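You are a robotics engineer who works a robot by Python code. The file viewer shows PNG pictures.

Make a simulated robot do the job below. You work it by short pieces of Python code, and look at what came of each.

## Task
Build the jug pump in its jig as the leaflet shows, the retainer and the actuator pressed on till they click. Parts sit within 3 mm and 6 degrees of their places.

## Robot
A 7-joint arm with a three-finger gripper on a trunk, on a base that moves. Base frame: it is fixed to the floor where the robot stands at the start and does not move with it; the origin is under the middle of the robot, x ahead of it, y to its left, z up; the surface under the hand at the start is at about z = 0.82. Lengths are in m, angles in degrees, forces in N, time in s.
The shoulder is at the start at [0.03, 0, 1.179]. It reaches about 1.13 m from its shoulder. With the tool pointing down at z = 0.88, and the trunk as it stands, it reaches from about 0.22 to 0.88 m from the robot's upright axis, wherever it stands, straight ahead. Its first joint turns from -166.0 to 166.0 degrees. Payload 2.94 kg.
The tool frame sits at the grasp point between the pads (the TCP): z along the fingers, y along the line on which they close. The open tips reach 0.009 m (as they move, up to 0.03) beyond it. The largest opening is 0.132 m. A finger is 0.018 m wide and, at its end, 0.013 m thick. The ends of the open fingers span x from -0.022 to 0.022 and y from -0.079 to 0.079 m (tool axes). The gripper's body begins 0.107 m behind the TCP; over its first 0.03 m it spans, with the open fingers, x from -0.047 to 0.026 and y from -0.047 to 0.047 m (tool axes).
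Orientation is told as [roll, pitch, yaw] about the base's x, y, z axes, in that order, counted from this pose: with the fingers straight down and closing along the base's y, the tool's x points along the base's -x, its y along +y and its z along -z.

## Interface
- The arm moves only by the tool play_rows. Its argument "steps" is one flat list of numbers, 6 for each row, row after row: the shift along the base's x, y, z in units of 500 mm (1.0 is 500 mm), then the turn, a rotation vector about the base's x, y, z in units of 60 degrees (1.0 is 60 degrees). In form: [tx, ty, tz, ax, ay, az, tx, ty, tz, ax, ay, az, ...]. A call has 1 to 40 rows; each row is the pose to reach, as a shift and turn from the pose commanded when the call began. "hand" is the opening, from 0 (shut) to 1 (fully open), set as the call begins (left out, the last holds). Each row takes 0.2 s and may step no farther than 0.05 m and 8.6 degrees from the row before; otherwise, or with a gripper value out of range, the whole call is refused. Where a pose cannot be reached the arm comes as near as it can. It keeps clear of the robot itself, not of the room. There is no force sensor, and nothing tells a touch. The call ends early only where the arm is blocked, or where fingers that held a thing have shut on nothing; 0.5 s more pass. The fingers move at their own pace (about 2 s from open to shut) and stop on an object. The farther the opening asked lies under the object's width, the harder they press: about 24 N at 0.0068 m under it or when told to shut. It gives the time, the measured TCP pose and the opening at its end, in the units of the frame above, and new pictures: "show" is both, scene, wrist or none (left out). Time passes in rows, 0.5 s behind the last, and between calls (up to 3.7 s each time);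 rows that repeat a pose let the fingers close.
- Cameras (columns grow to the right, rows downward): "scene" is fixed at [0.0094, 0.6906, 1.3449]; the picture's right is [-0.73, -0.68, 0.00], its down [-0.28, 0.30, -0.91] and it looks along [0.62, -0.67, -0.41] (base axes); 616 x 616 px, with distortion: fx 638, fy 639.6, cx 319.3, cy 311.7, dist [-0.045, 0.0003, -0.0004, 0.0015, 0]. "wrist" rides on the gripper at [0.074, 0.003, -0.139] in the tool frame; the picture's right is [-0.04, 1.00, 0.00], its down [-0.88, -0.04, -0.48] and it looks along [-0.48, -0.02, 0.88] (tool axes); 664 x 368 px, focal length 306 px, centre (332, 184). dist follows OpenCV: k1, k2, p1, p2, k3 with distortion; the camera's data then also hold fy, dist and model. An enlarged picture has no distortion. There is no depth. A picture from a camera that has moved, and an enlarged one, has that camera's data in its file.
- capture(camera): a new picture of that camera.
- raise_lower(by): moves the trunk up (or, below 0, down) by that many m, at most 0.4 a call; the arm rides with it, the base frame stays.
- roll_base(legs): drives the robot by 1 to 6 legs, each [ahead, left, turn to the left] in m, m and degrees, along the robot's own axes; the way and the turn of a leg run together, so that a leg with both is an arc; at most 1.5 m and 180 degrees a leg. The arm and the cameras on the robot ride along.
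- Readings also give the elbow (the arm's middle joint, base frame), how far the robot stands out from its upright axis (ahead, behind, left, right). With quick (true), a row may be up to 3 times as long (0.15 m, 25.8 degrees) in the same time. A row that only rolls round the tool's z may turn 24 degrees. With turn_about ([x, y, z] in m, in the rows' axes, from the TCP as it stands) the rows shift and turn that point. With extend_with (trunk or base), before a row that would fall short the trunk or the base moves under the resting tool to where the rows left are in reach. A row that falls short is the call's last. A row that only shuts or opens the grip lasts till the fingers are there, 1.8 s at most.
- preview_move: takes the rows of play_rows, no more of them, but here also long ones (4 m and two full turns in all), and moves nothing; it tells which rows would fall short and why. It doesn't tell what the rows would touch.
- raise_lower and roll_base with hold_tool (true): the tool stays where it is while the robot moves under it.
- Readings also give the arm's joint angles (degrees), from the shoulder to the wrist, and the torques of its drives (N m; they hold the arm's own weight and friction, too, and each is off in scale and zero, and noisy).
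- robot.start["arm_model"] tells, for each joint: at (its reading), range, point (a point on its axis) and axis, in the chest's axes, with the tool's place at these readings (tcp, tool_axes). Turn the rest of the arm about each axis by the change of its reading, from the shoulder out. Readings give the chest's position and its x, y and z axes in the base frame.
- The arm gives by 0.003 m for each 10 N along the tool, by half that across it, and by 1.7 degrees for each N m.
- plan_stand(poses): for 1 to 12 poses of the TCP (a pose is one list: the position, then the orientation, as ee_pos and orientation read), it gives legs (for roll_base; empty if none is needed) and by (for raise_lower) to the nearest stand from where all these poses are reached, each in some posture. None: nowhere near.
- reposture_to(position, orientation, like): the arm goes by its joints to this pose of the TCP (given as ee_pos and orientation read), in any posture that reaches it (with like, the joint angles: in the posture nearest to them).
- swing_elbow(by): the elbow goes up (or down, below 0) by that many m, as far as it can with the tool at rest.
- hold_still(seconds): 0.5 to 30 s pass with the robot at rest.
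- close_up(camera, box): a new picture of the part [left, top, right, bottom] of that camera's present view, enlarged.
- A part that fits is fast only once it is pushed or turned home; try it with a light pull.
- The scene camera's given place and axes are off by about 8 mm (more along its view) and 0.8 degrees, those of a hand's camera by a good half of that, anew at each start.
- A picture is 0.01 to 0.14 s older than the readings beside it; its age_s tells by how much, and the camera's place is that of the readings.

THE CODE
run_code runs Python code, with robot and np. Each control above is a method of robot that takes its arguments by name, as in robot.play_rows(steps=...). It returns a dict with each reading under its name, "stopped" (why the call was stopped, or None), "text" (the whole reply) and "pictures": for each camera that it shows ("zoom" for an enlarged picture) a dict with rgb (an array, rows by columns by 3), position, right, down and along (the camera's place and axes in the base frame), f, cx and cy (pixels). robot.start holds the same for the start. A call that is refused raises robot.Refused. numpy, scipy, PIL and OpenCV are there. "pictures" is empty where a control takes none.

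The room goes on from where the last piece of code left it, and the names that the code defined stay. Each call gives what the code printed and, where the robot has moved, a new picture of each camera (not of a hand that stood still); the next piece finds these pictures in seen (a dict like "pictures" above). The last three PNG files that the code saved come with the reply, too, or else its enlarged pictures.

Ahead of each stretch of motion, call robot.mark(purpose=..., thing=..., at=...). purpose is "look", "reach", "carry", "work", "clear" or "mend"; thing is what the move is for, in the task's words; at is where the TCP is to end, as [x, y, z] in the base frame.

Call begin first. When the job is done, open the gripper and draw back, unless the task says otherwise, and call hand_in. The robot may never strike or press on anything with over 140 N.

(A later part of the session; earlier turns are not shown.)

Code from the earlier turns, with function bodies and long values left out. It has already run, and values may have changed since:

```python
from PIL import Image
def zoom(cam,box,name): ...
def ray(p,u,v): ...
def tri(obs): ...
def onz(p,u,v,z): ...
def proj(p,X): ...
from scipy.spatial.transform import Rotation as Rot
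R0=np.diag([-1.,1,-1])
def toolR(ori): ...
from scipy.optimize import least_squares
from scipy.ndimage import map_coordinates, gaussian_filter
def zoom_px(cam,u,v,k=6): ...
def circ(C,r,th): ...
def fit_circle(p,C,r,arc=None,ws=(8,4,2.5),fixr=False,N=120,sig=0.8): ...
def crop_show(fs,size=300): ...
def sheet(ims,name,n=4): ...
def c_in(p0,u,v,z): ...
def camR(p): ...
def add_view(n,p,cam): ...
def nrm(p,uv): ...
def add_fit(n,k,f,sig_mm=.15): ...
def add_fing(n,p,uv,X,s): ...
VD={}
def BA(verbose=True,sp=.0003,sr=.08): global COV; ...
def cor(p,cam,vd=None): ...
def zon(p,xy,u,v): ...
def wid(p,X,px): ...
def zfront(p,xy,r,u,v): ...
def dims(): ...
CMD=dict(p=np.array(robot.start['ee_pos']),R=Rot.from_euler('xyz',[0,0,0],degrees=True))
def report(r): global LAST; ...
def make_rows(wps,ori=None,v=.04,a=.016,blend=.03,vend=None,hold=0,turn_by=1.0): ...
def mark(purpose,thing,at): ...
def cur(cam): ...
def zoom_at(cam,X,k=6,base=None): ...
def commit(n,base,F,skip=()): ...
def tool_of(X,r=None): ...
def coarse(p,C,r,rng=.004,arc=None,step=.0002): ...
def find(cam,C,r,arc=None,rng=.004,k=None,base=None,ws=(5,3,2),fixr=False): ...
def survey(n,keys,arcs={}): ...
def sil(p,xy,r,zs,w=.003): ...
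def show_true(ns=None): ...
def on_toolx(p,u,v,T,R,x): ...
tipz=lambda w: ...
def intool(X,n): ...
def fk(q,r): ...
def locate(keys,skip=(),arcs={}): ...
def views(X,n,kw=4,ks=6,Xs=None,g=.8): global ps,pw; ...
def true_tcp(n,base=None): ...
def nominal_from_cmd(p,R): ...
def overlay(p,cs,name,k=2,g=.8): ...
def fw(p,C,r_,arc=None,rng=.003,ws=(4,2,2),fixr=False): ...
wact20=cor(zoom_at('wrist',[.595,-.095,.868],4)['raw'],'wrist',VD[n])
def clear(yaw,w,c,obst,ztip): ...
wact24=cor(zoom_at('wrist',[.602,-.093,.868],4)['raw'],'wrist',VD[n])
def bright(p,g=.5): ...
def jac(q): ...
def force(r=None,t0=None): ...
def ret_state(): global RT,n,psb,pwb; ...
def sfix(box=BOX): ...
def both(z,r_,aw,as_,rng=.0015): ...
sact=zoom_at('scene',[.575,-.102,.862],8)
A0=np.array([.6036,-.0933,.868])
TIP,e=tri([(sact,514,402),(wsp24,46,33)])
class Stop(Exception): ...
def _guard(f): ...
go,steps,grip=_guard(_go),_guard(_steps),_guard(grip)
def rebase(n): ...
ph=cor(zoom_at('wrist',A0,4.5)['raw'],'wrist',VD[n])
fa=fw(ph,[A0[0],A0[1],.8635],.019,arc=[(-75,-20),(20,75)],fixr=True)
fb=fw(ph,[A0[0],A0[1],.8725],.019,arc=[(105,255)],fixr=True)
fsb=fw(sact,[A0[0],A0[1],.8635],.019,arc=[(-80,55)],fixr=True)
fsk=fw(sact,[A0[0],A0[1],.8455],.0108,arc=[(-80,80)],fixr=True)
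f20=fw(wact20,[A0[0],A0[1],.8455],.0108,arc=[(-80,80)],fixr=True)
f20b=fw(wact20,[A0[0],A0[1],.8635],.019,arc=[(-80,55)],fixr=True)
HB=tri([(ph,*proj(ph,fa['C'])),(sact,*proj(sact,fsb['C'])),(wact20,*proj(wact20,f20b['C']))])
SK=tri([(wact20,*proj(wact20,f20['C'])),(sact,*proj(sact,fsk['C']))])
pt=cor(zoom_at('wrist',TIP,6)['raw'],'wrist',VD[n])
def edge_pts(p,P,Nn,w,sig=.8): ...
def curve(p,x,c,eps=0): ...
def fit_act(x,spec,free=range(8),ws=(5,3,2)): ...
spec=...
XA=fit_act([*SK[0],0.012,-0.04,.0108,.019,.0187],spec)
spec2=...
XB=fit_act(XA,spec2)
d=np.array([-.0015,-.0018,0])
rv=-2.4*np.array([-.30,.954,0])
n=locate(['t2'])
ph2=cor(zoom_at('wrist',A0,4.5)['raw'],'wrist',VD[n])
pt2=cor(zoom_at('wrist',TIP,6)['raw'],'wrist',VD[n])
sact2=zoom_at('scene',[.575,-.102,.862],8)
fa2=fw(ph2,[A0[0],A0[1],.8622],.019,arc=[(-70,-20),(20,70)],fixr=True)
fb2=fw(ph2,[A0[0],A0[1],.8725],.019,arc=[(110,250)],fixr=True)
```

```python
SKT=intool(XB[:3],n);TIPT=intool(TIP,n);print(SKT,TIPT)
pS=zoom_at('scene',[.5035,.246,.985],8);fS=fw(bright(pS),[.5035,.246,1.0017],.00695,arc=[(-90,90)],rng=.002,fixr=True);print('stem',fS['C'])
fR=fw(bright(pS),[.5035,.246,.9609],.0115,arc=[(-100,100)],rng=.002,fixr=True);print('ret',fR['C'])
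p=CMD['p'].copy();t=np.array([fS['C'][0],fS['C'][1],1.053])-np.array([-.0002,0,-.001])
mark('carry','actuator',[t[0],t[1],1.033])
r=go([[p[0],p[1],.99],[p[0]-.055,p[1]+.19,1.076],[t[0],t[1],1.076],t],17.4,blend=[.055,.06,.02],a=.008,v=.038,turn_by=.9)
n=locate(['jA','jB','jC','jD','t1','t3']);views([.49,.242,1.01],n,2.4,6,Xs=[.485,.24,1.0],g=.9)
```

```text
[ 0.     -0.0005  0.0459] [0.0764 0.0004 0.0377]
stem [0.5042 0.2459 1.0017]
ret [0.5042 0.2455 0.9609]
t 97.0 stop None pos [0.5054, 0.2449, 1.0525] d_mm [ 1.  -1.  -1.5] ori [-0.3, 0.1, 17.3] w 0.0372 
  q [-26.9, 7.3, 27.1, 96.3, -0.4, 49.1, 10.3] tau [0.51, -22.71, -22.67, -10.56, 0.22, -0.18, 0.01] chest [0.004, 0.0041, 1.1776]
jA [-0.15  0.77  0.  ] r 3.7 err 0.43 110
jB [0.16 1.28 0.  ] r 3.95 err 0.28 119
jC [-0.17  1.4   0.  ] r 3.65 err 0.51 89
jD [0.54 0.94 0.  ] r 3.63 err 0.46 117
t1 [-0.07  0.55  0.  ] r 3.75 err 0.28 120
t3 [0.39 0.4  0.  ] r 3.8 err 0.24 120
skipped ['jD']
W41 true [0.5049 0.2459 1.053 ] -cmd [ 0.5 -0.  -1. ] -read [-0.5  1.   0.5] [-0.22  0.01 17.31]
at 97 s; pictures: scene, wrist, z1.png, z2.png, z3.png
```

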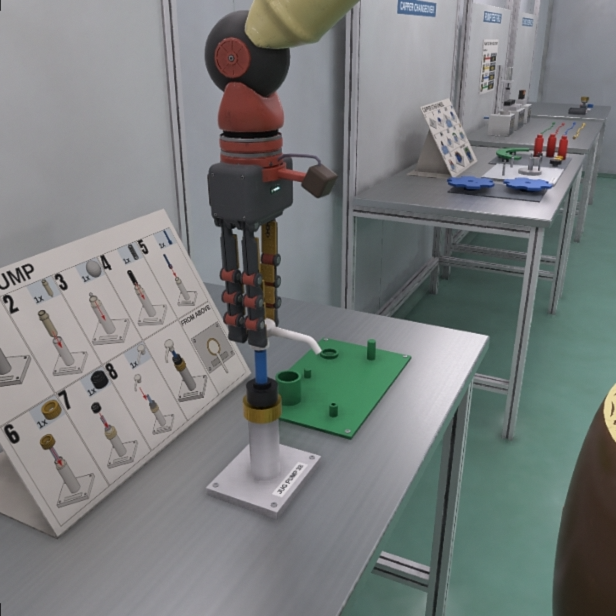

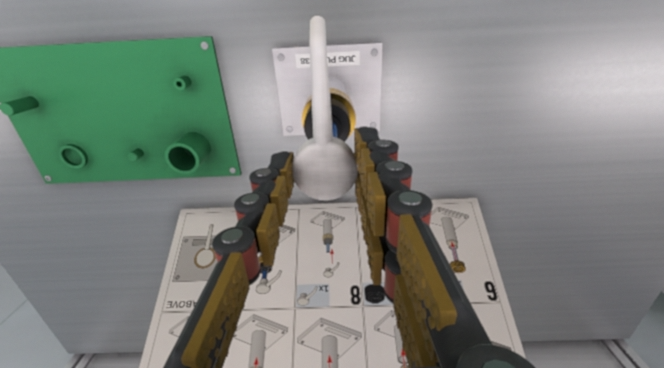

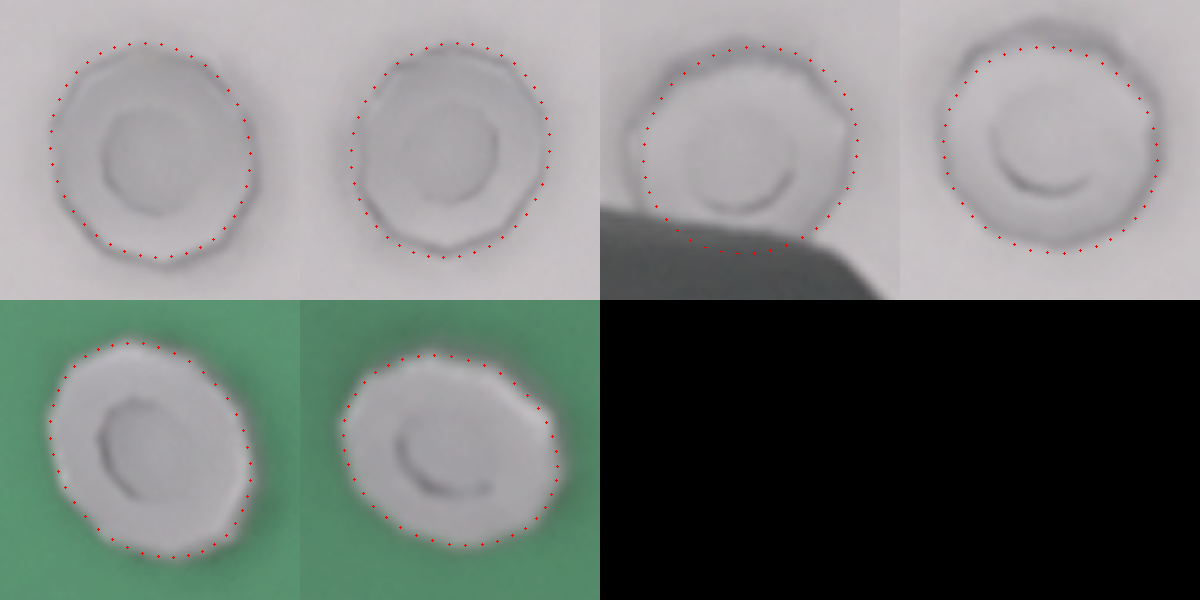

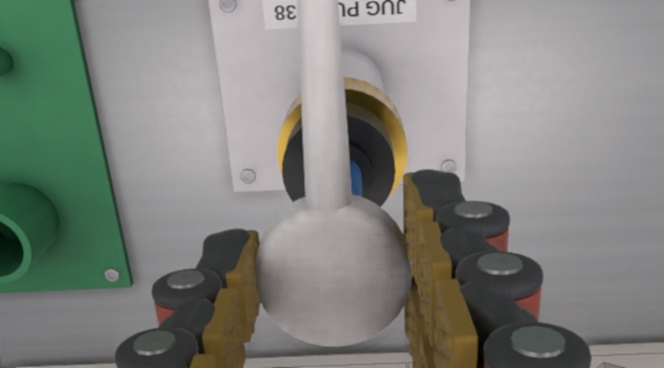

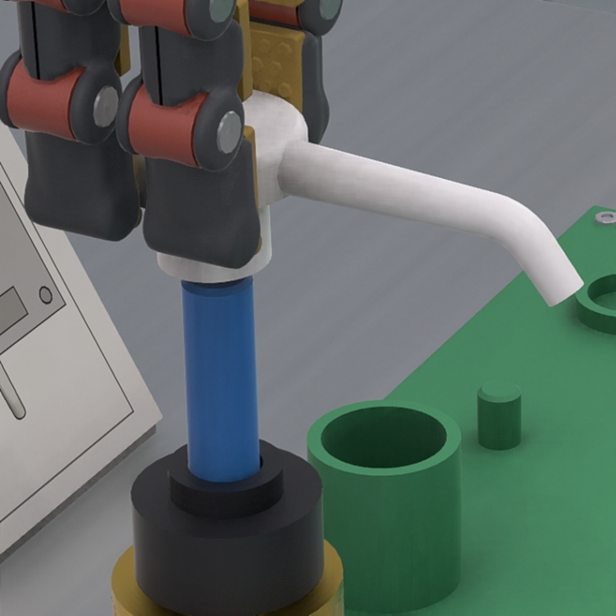

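```python
def world(Xt,n):
    T,R=true_tcp(n);return T+(R.as_matrix()@R0)@np.array(Xt)
K=world(SKT,n);print('skirt by grip',K)
S=np.array([.5042,.2459,1.003])
ps=zoom_at('scene',[.504,.246,.985],9);psb=bright(ps);pw=cor(zoom_at('wrist',[.504,.246,.96],6)['raw'],'wrist',VD[n]);pwb=bright(pw)
cs=[both(.9549,.019,[(-100,-40),(30,100)],[(-120,120)])]
print('stem scene',sil(psb,S,.00695,[.97,.98,.99,.997],.001));
f1=fw(ps,K,.0111,arc=[(-90,90)],rng=.002,fixr=True);f2=fw(psb,[S[0],S[1],1.0017],.00695,arc=[(-80,80)],rng=.001,fixr=True);print('scene skirt',f1['C'],f1['n'],'stem',f2['C'],f2['n'])
ph3=cor(zoom_at('wrist',world([0,0,.022],n),4.5)['raw'],'wrist',VD[n])
fa3=fw(ph3,world([0,0,.0277],n),.019,arc=[(-70,-20),(20,70)],fixr=True,rng=.001);fb3=fw(ph3,world([0,0,.0174],n),.019,arc=[(110,250)],fixr=True,rng=.0015);print('head',fa3['C'],intool(fa3['C'],n),intool(fb3['C'],n))
pp=zoom_at('scene',[.604,-.0935,.845],12);Image.fromarray(bright(pp,.7)['rgb']).save('z1.png')
overlay(ps,[(f1['C'],.0111),(f2['C'],.00695)],'z3.png',1.6,.7);overlay(pw,cs+[([S[0],S[1],z],.00695) for z in (.961,.97,.98)],'z2.png',2,.6)
```

```text
skirt by grip [0.5051 0.2453 1.0071]
0.019 [0.504  0.2458 0.955 ] [0.07 0.07] 38 69 0.23 0.24
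stem scene (array([0.6583, 0.7528]), array([[ 0.97  , -0.07  ,  6.88  , 39.722 ],
       [ 0.98  , -0.04  ,  6.85  , 39.1177],
       [ 0.99  , -0.03  ,  6.86  , 40.7651],
       [ 0.997 , -0.03  ,  6.86  , 38.7955]]))
scene skirt [0.5043 0.2464 1.0071] 59 stem [0.5041 0.246  1.0017] 52
head [0.505  0.2458 1.0253] [-0.     -0.      0.0277] [0.0013 0.0002 0.0174]
at 97 s; pictures: z1.png, z3.png, z2.png
```

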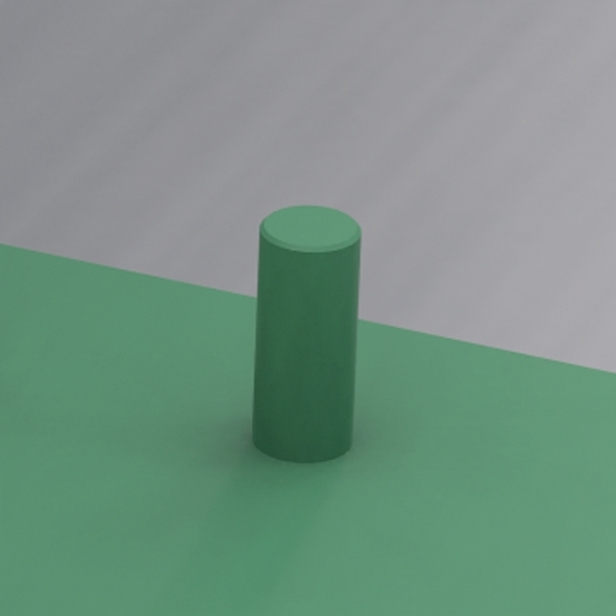

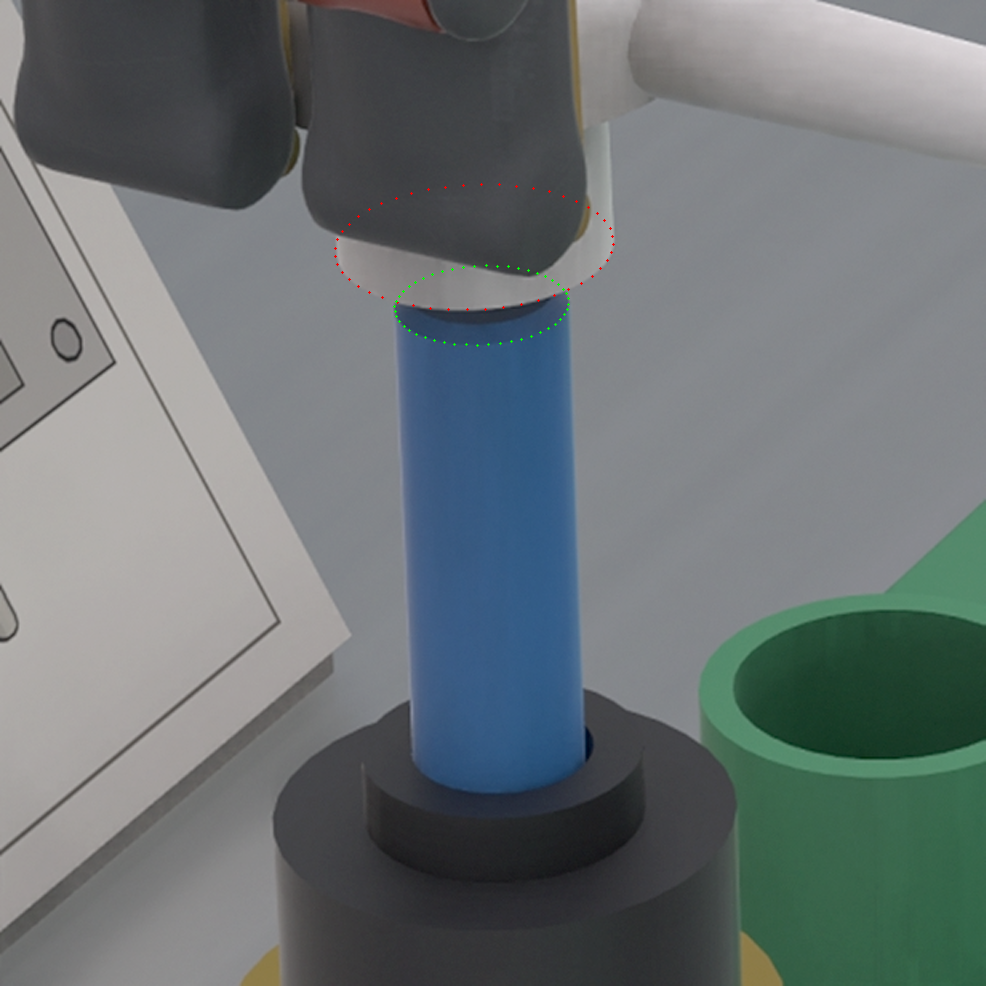

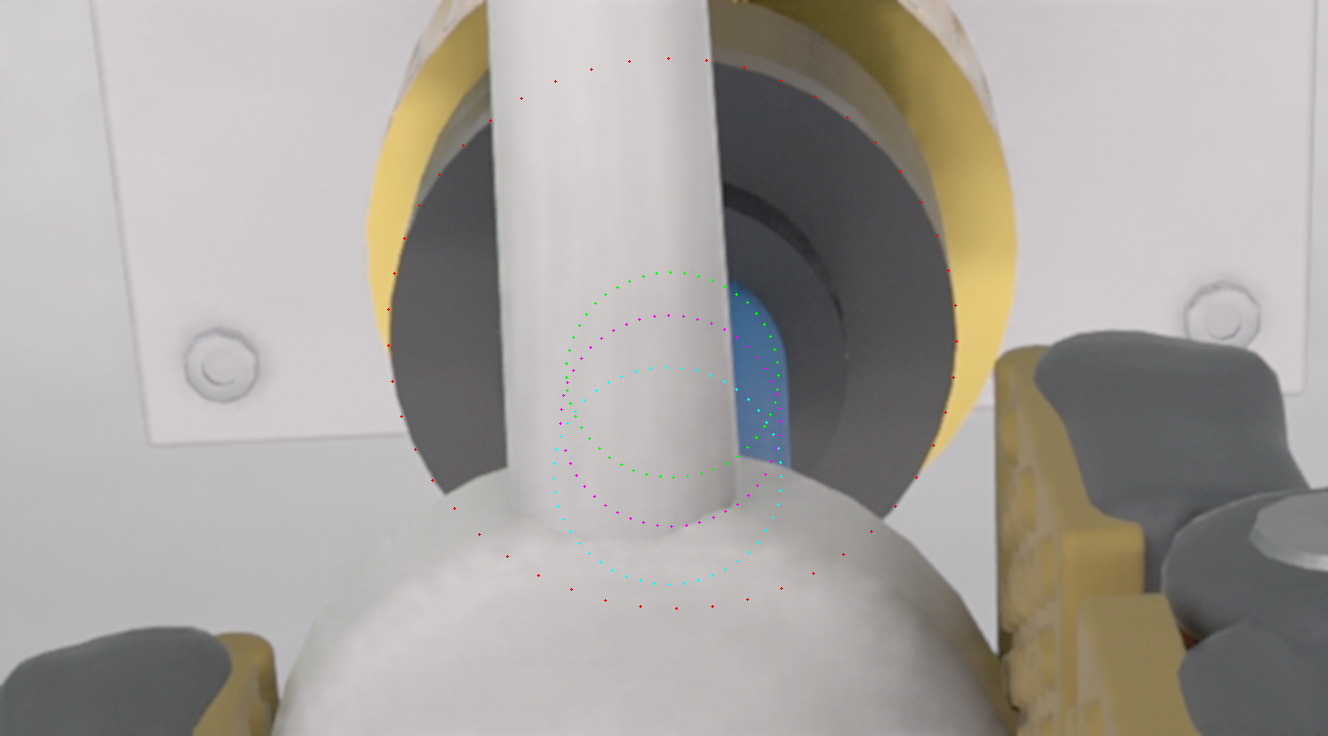

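```python
print('post top',zon(pp,[.6042,-.0938],310,226),'base',zfront(pp,[.6042,-.0938],.007,303,463))
d=np.array([-.0012,.0006])
r=steps([[*d*.7,-.0003],[*d,-.0012]]+[[*d,-z] for z in (.003,.006,.010,.0135,.015)])
def act_state(zs=None):
    global n,ps,pw,psb,pwb
    n=locate(['jA','jB','jD','t1','t3']);print('F',force(t0=np.array([.35,-22.8,-22.6,-10.3,.19,-.2,.02])))
    K=world(SKT,n);print('skirt by grip',K)
    ps=zoom_at('scene',[.488,.241,.985],6);psb=bright(ps)
    f1=fw(ps,[K[0],K[1],zs or K[2]],.0111,arc=[(-90,90)],rng=.002,fixr=True);uv=proj(ps,f1['C']);print('scene skirt',f1['C'],f1['n'],'z on axis',zon(ps,K,*uv))
    overlay(ps,[(f1['C'],.0111)],'z3.png',1.5,.7)
    pw=cor(zoom_at('wrist',world([.03,0,.03],n),1.8)['raw'],'wrist',VD[n]);overlay(pw,[(world(TIPT,n),.0045)],'z2.png',1.5,1)
act_state()
```

```text
post top 0.8577796943012677 base 0.8236706171521107
t 98.7 stop None pos [0.5038, 0.2461, 1.0372] d_mm [ 0.6 -0.4 -1.8] ori [-0.3, 0.2, 17.3] w 0.0372 
  q [-27.2, 7.9, 28.0, 96.7, -0.4, 47.4, 10.5] tau [-0.22, -22.02, -22.92, -10.51, 0.16, -0.11, 0.02] chest [0.004, 0.004, 1.1776]
jA [-0.16  0.23  0.  ] r 3.94 err 0.24 97
jB [-0.38  0.07  0.  ] r 3.7 err 0.39 103
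jD [0.11 0.1  0.  ] r 3.64 err 0.3 117
t1 [-0.25 -0.11  0.  ] r 3.76 err 0.26 120
t3 [-0.16 -0.03  0.  ] r 3.81 err 0.25 120
W42 true [0.5029 0.2464 1.0381] -cmd [-0.3 -0.1 -0.9] -read [-0.9  0.3  0.9] [-0.22  0.09 17.33]
F [ 0.1 -0.1  0.1]
skirt by grip [0.503  0.2458 0.9922]
scene skirt [0.502  0.247  0.9922] 60 z on axis 0.9913658739202869
at 99 s; pictures: scene, wrist, z1.png, z3.png, z2.png
```

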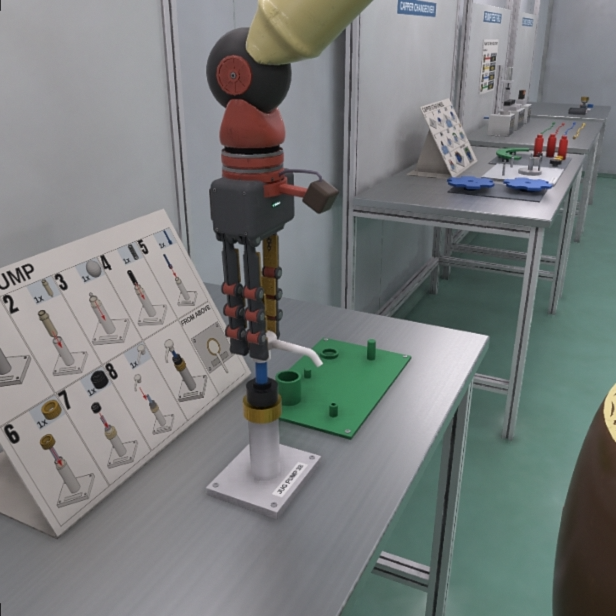

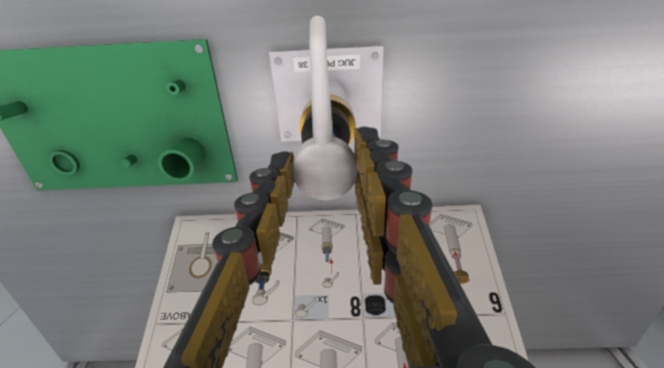

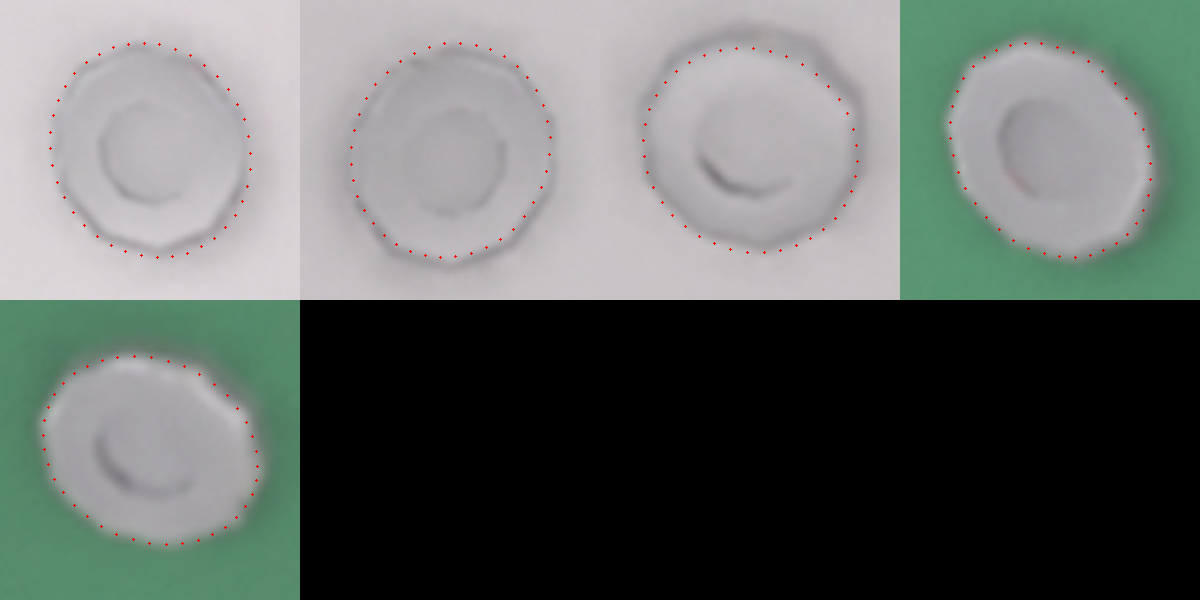

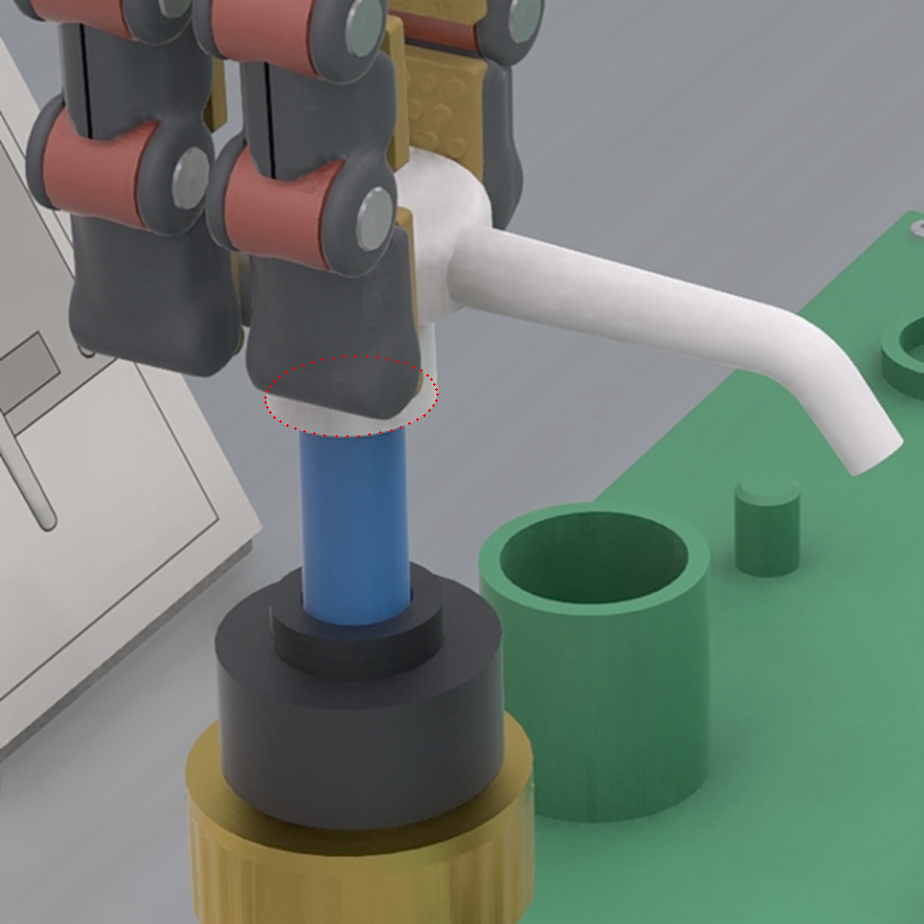

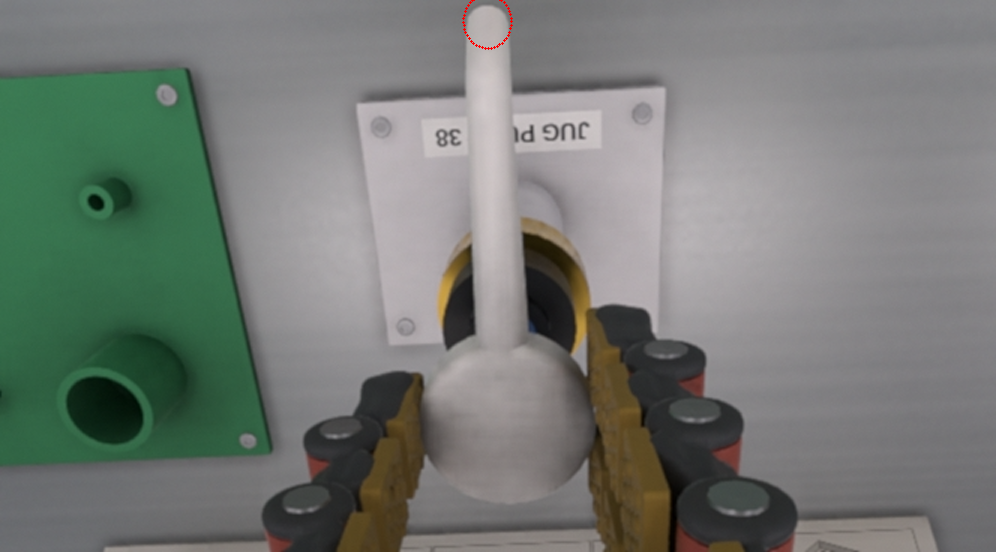

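```python
print('spout',np.degrees(np.arctan2(*(world(TIPT,n)-world([0,0,.0277],n))[[1,0]]))%360)
d=np.array([-.0007,0])
mark('work','actuator',CMD['p']+[0,0,-.004])
r=steps([[*d*f,-z] for f,z in ((0,.002),(.2,.005),(.6,.009),(.9,.012),(1,.0133),(1,.0133))])
act_state()
```

```text
spout 197.04223806468997
t 100.0 stop None pos [0.5037, 0.2468, 1.0344] d_mm [1.2 0.3 8.7] ori [-0.5, -0.2, 17.2] w 0.0372 
  q [-27.3, 8.4, 28.1, 96.3, -0.7, 46.9, 11.0] tau [-1.34, -11.31, -11.39, -3.95, 0.86, -0.94, 0.05] chest [0.0023, 0.0026, 1.1788]
jA [-1.25 -0.35  0.  ] r 3.67 err 0.41 110
jB [-1.09 -0.75  0.  ] r 3.67 err 0.38 100
jD [-1.28 -0.28  0.  ] r 3.6 err 0.26 115
t1 [-1.2  -0.01  0.  ] r 3.74 err 0.27 120
t3 [-1.95 -0.14  0.  ] r 3.78 err 0.24 120
skipped ['jD']
W43 true [0.5041 0.2472 1.0351] -cmd [1.6 0.6 9.4] -read [0.4 0.4 0.7] [-0.4  -0.25 17.27]
F [-0.9 -3.9 23.3]
skirt by grip [0.5045 0.2465 0.9892]
scene skirt [0.504  0.2469 0.9892] 60 z on axis 0.9888145412962615
at 100 s; pictures: scene, wrist, z1.png, z3.png, z2.png
```

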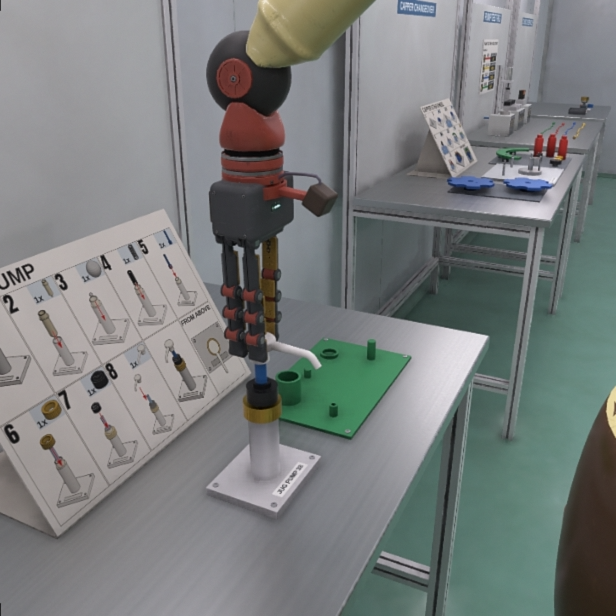

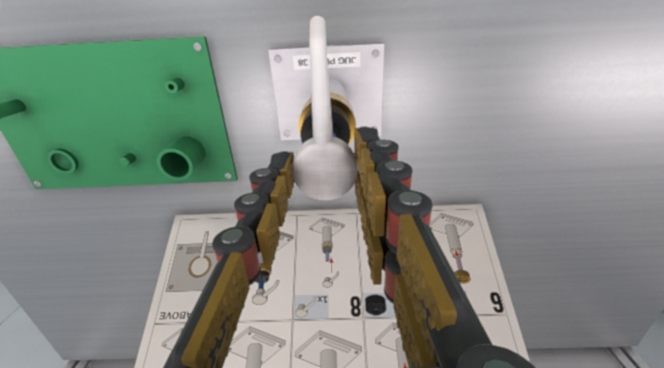

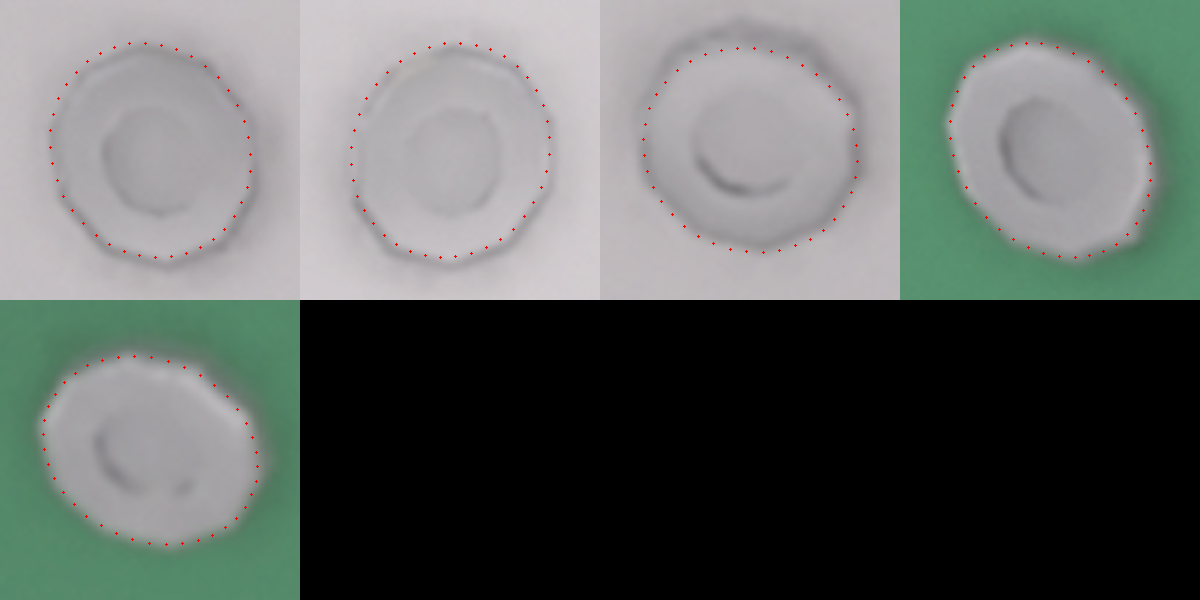

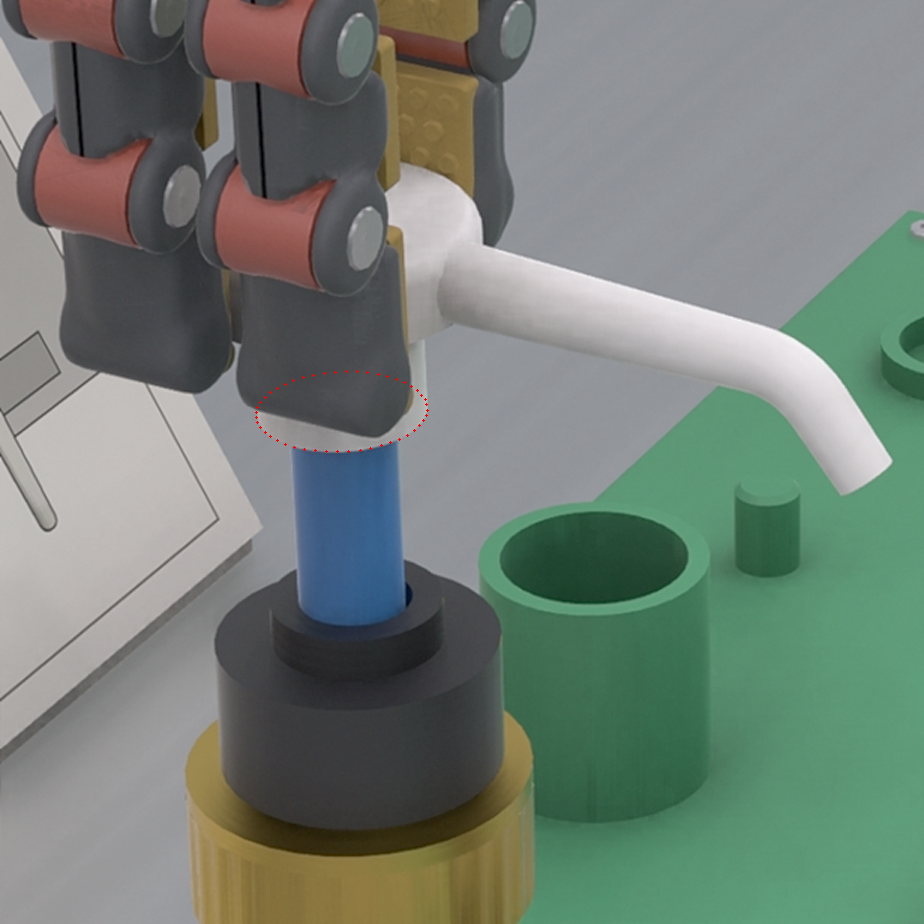

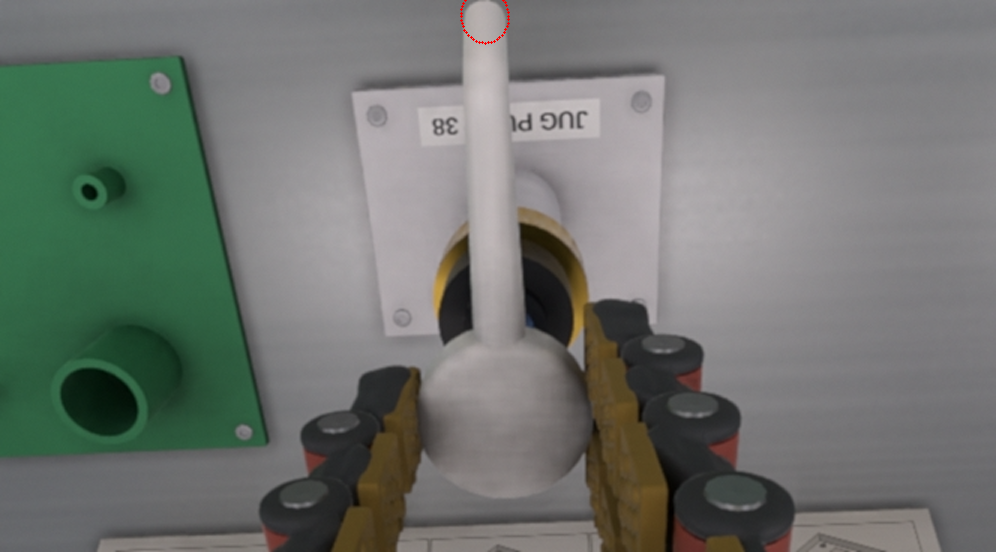

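```python
BOX2=[215,325,330,440];sA=sfix(BOX2)
d=np.array([.0008,-.0002])
mark('work','actuator',CMD['p']+[d[0],d[1],.031])
r=steps([[*d*f,z] for f,z in ((.3,.004),(.8,.009),(1,.015),(1,.021),(1,.026),(1,.029),(1,.031))])
act_state()
sB=sfix(BOX2)
pc=bright(zoom_at('scene',[.5035,.246,.945],9))
for z,r_ in ((.938,.02325),(.957,.019)):
    f=fw(pc,[.5035,.2462,z],r_,arc=[(-100,100)],rng=.005,fixr=True);print(r_,zon(pc,[.5036,.2463 if r_>.02 else .2458],*proj(pc,f['C'])))
Image.fromarray(np.concatenate([bright(sA,.7)['rgb'],bright(sB,.7)['rgb']],1)).save('z3.png')
```

```text
t 101.9 stop None pos [0.504, 0.2444, 1.0549] d_mm [ 0.7 -1.9 -1.8] ori [-0.4, 0.0, 17.1] w 0.0372 
  q [-27.1, 6.9, 27.1, 96.5, -0.4, 49.3, 10.4] tau [-0.2, -22.52, -23.09, -10.68, 0.15, -0.12, 0.13] chest [0.0048, 0.0043, 1.1771]
jA [0.03 0.74 0.  ] r 3.94 err 0.25 118
jB [0.01 0.63 0.  ] r 3.95 err 0.25 119
jD [0.12 0.7  0.  ] r 3.63 err 0.31 114
t1 [-0.02  0.6   0.  ] r 3.77 err 0.25 120
t3 [-0.17  0.71  0.  ] r 3.83 err 0.25 120
skipped ['jD']
W44 true [0.5028 0.2457 1.0556] -cmd [-0.5 -0.7 -1.1] -read [-1.2  1.3  0.7] [-0.19 -0.   17.39]
F [ 0.1 -0.1 -0.6]
skirt by grip [0.503  0.2451 1.0096]
scene skirt [0.5023 0.2462 1.0096] 60 z on axis 1.0090262864428021
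0.02325 0.9393017215917947
0.019 0.958615414233341
at 102 s; pictures: scene, wrist, z1.png, z2.png, z3.png
```

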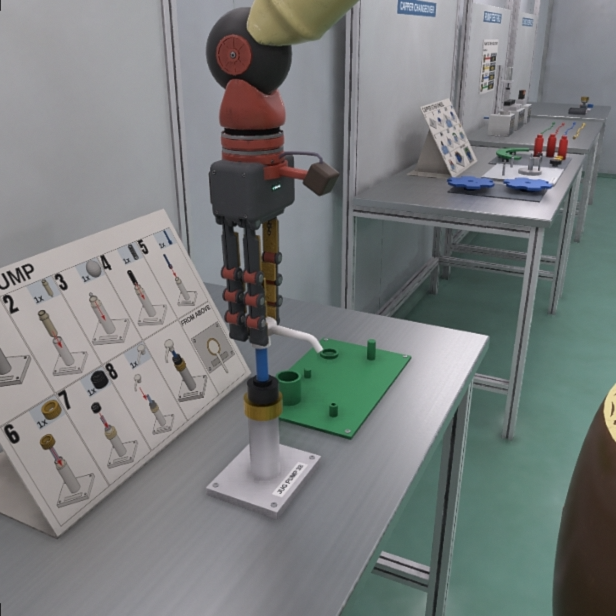

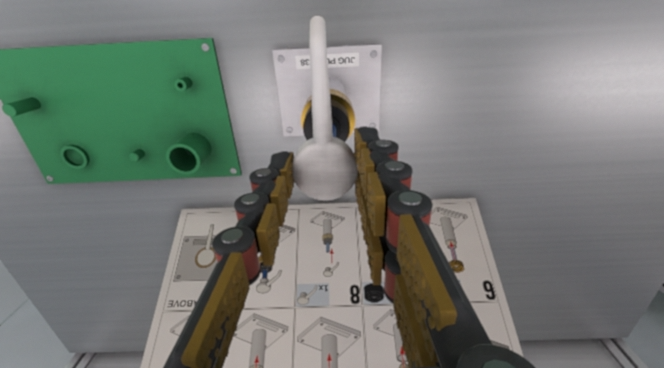

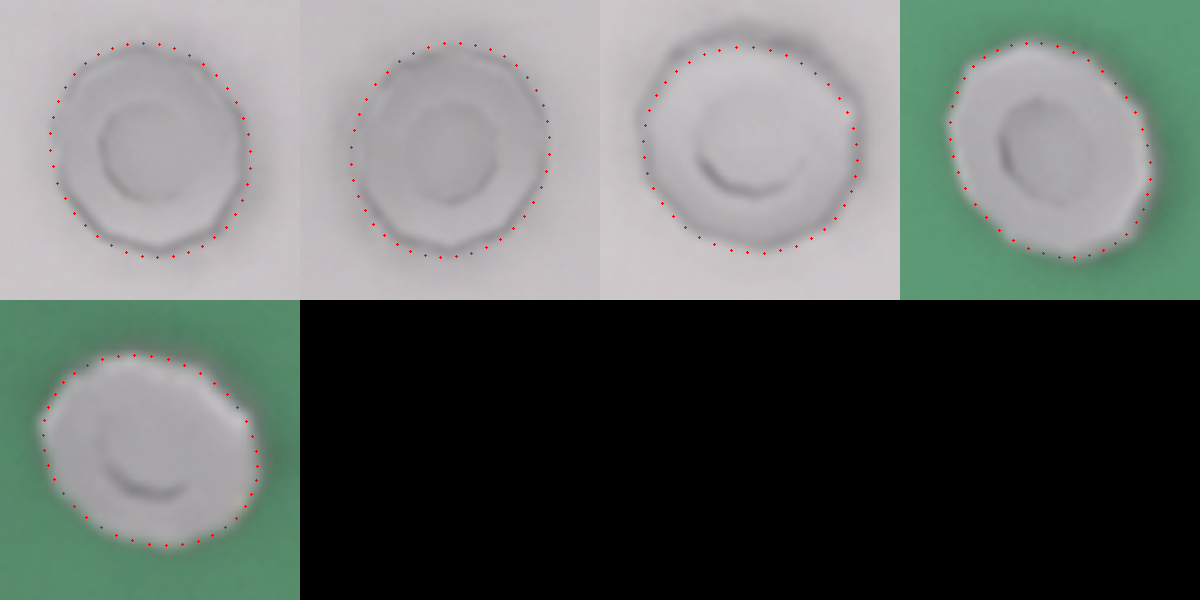

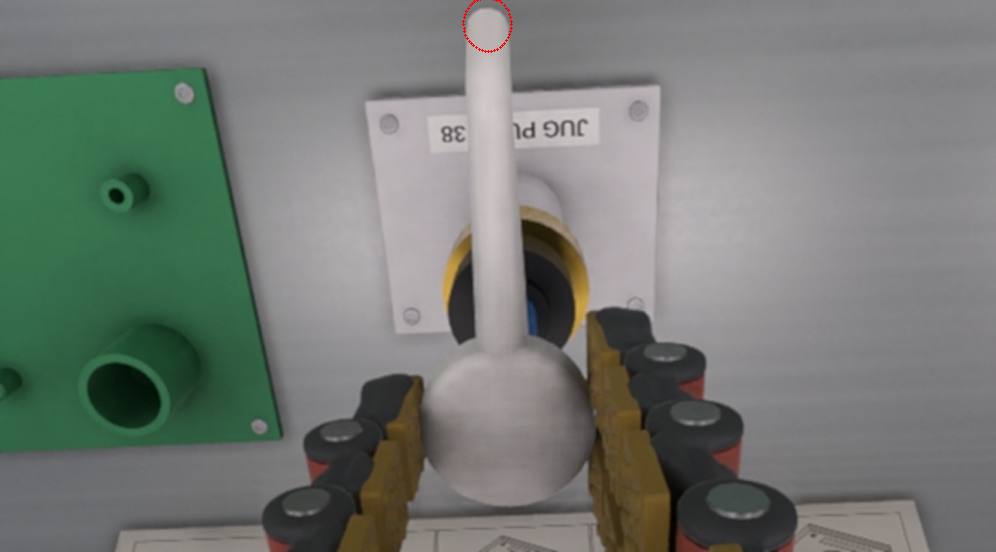

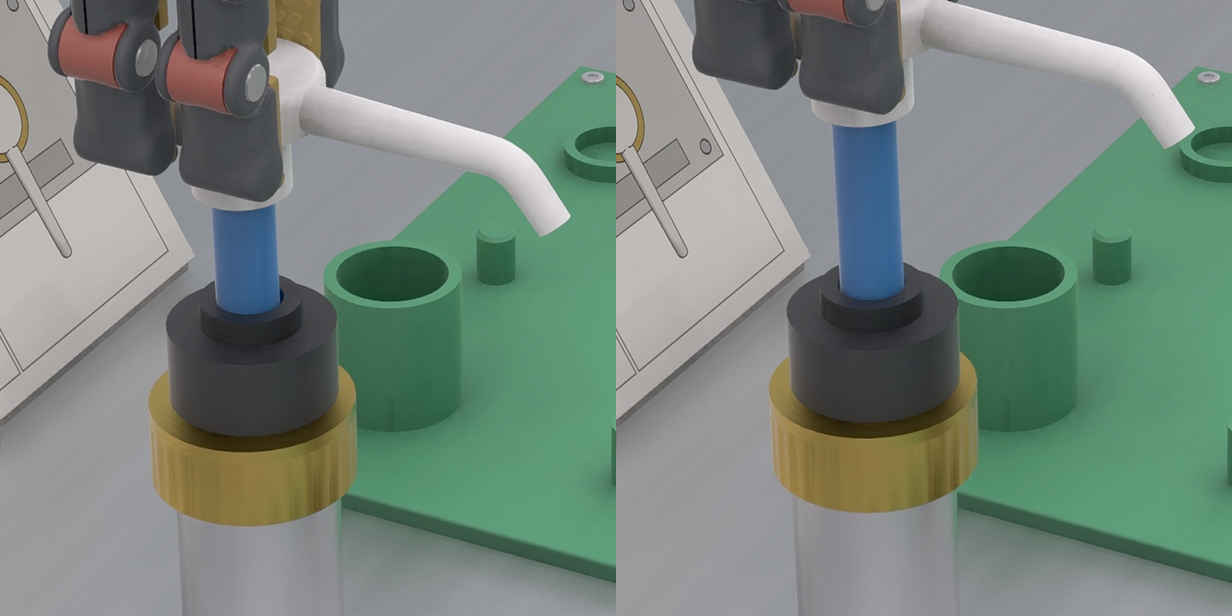

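```python
d=np.array([.0003,.0004])
mark('work','actuator',CMD['p']+[d[0],d[1],-.0212])
r=steps([[*d*f,-z] for f,z in ((.3,.002),(.7,.006),(1,.012),(1,.017),(1,.020),(1,.0212))])
mark('clear','actuator',CMD['p']+[0,0,.09])
r=grip(.065)
act_state()
```

```text
t 103.4 stop None pos [0.5037, 0.2458, 1.0353] d_mm [ 0.1 -0.9 -0.2] ori [-0.4, 0.0, 17.1] w 0.0372 
  q [-27.1, 8.0, 28.2, 96.6, -0.4, 47.0, 10.5] tau [0.44, -21.0, -20.39, -9.22, 0.28, -0.27, -0.03] chest [0.0045, 0.0041, 1.1772]
t 104.6 stop None pos [0.5041, 0.2459, 1.0339] d_mm [ 0.5 -0.8 -1.6] ori [0.2, 0.1, 17.3] w 0.0647 
  q [-26.9, 8.2, 28.2, 96.5, 0.2, 47.1, 9.9] tau [-0.03, -22.22, -22.64, -9.88, 0.19, -0.07, -0.01] chest [0.0048, 0.0043, 1.1771]
jA [-2.13 -0.11  0.  ] r 3.93 err 0.23 113
jB [-2.18 -0.32  0.  ] r 3.68 err 0.45 105
jD [-2.04 -0.34  0.  ] r 3.62 err 0.37 120
t1 [-2.38 -0.37  0.  ] r 3.74 err 0.25 120
t3 [-2.42  3.69  0.  ] r 3.77 err 0.3 37
skipped ['jD', 't3']
W45 true [0.5036 0.2465 1.0341] -cmd [ 0.  -0.3 -1.4] -read [-0.5  0.6  0.2] [ 0.2   0.25 17.28]
F [0.5 0.  0.4]
skirt by grip [0.5035 0.2461 0.9881]
scene skirt [0.5044 0.2445 0.9881] 30 z on axis 0.9890630878928008
at 105 s; pictures: scene, wrist, z1.png, z3.png, z2.png
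```

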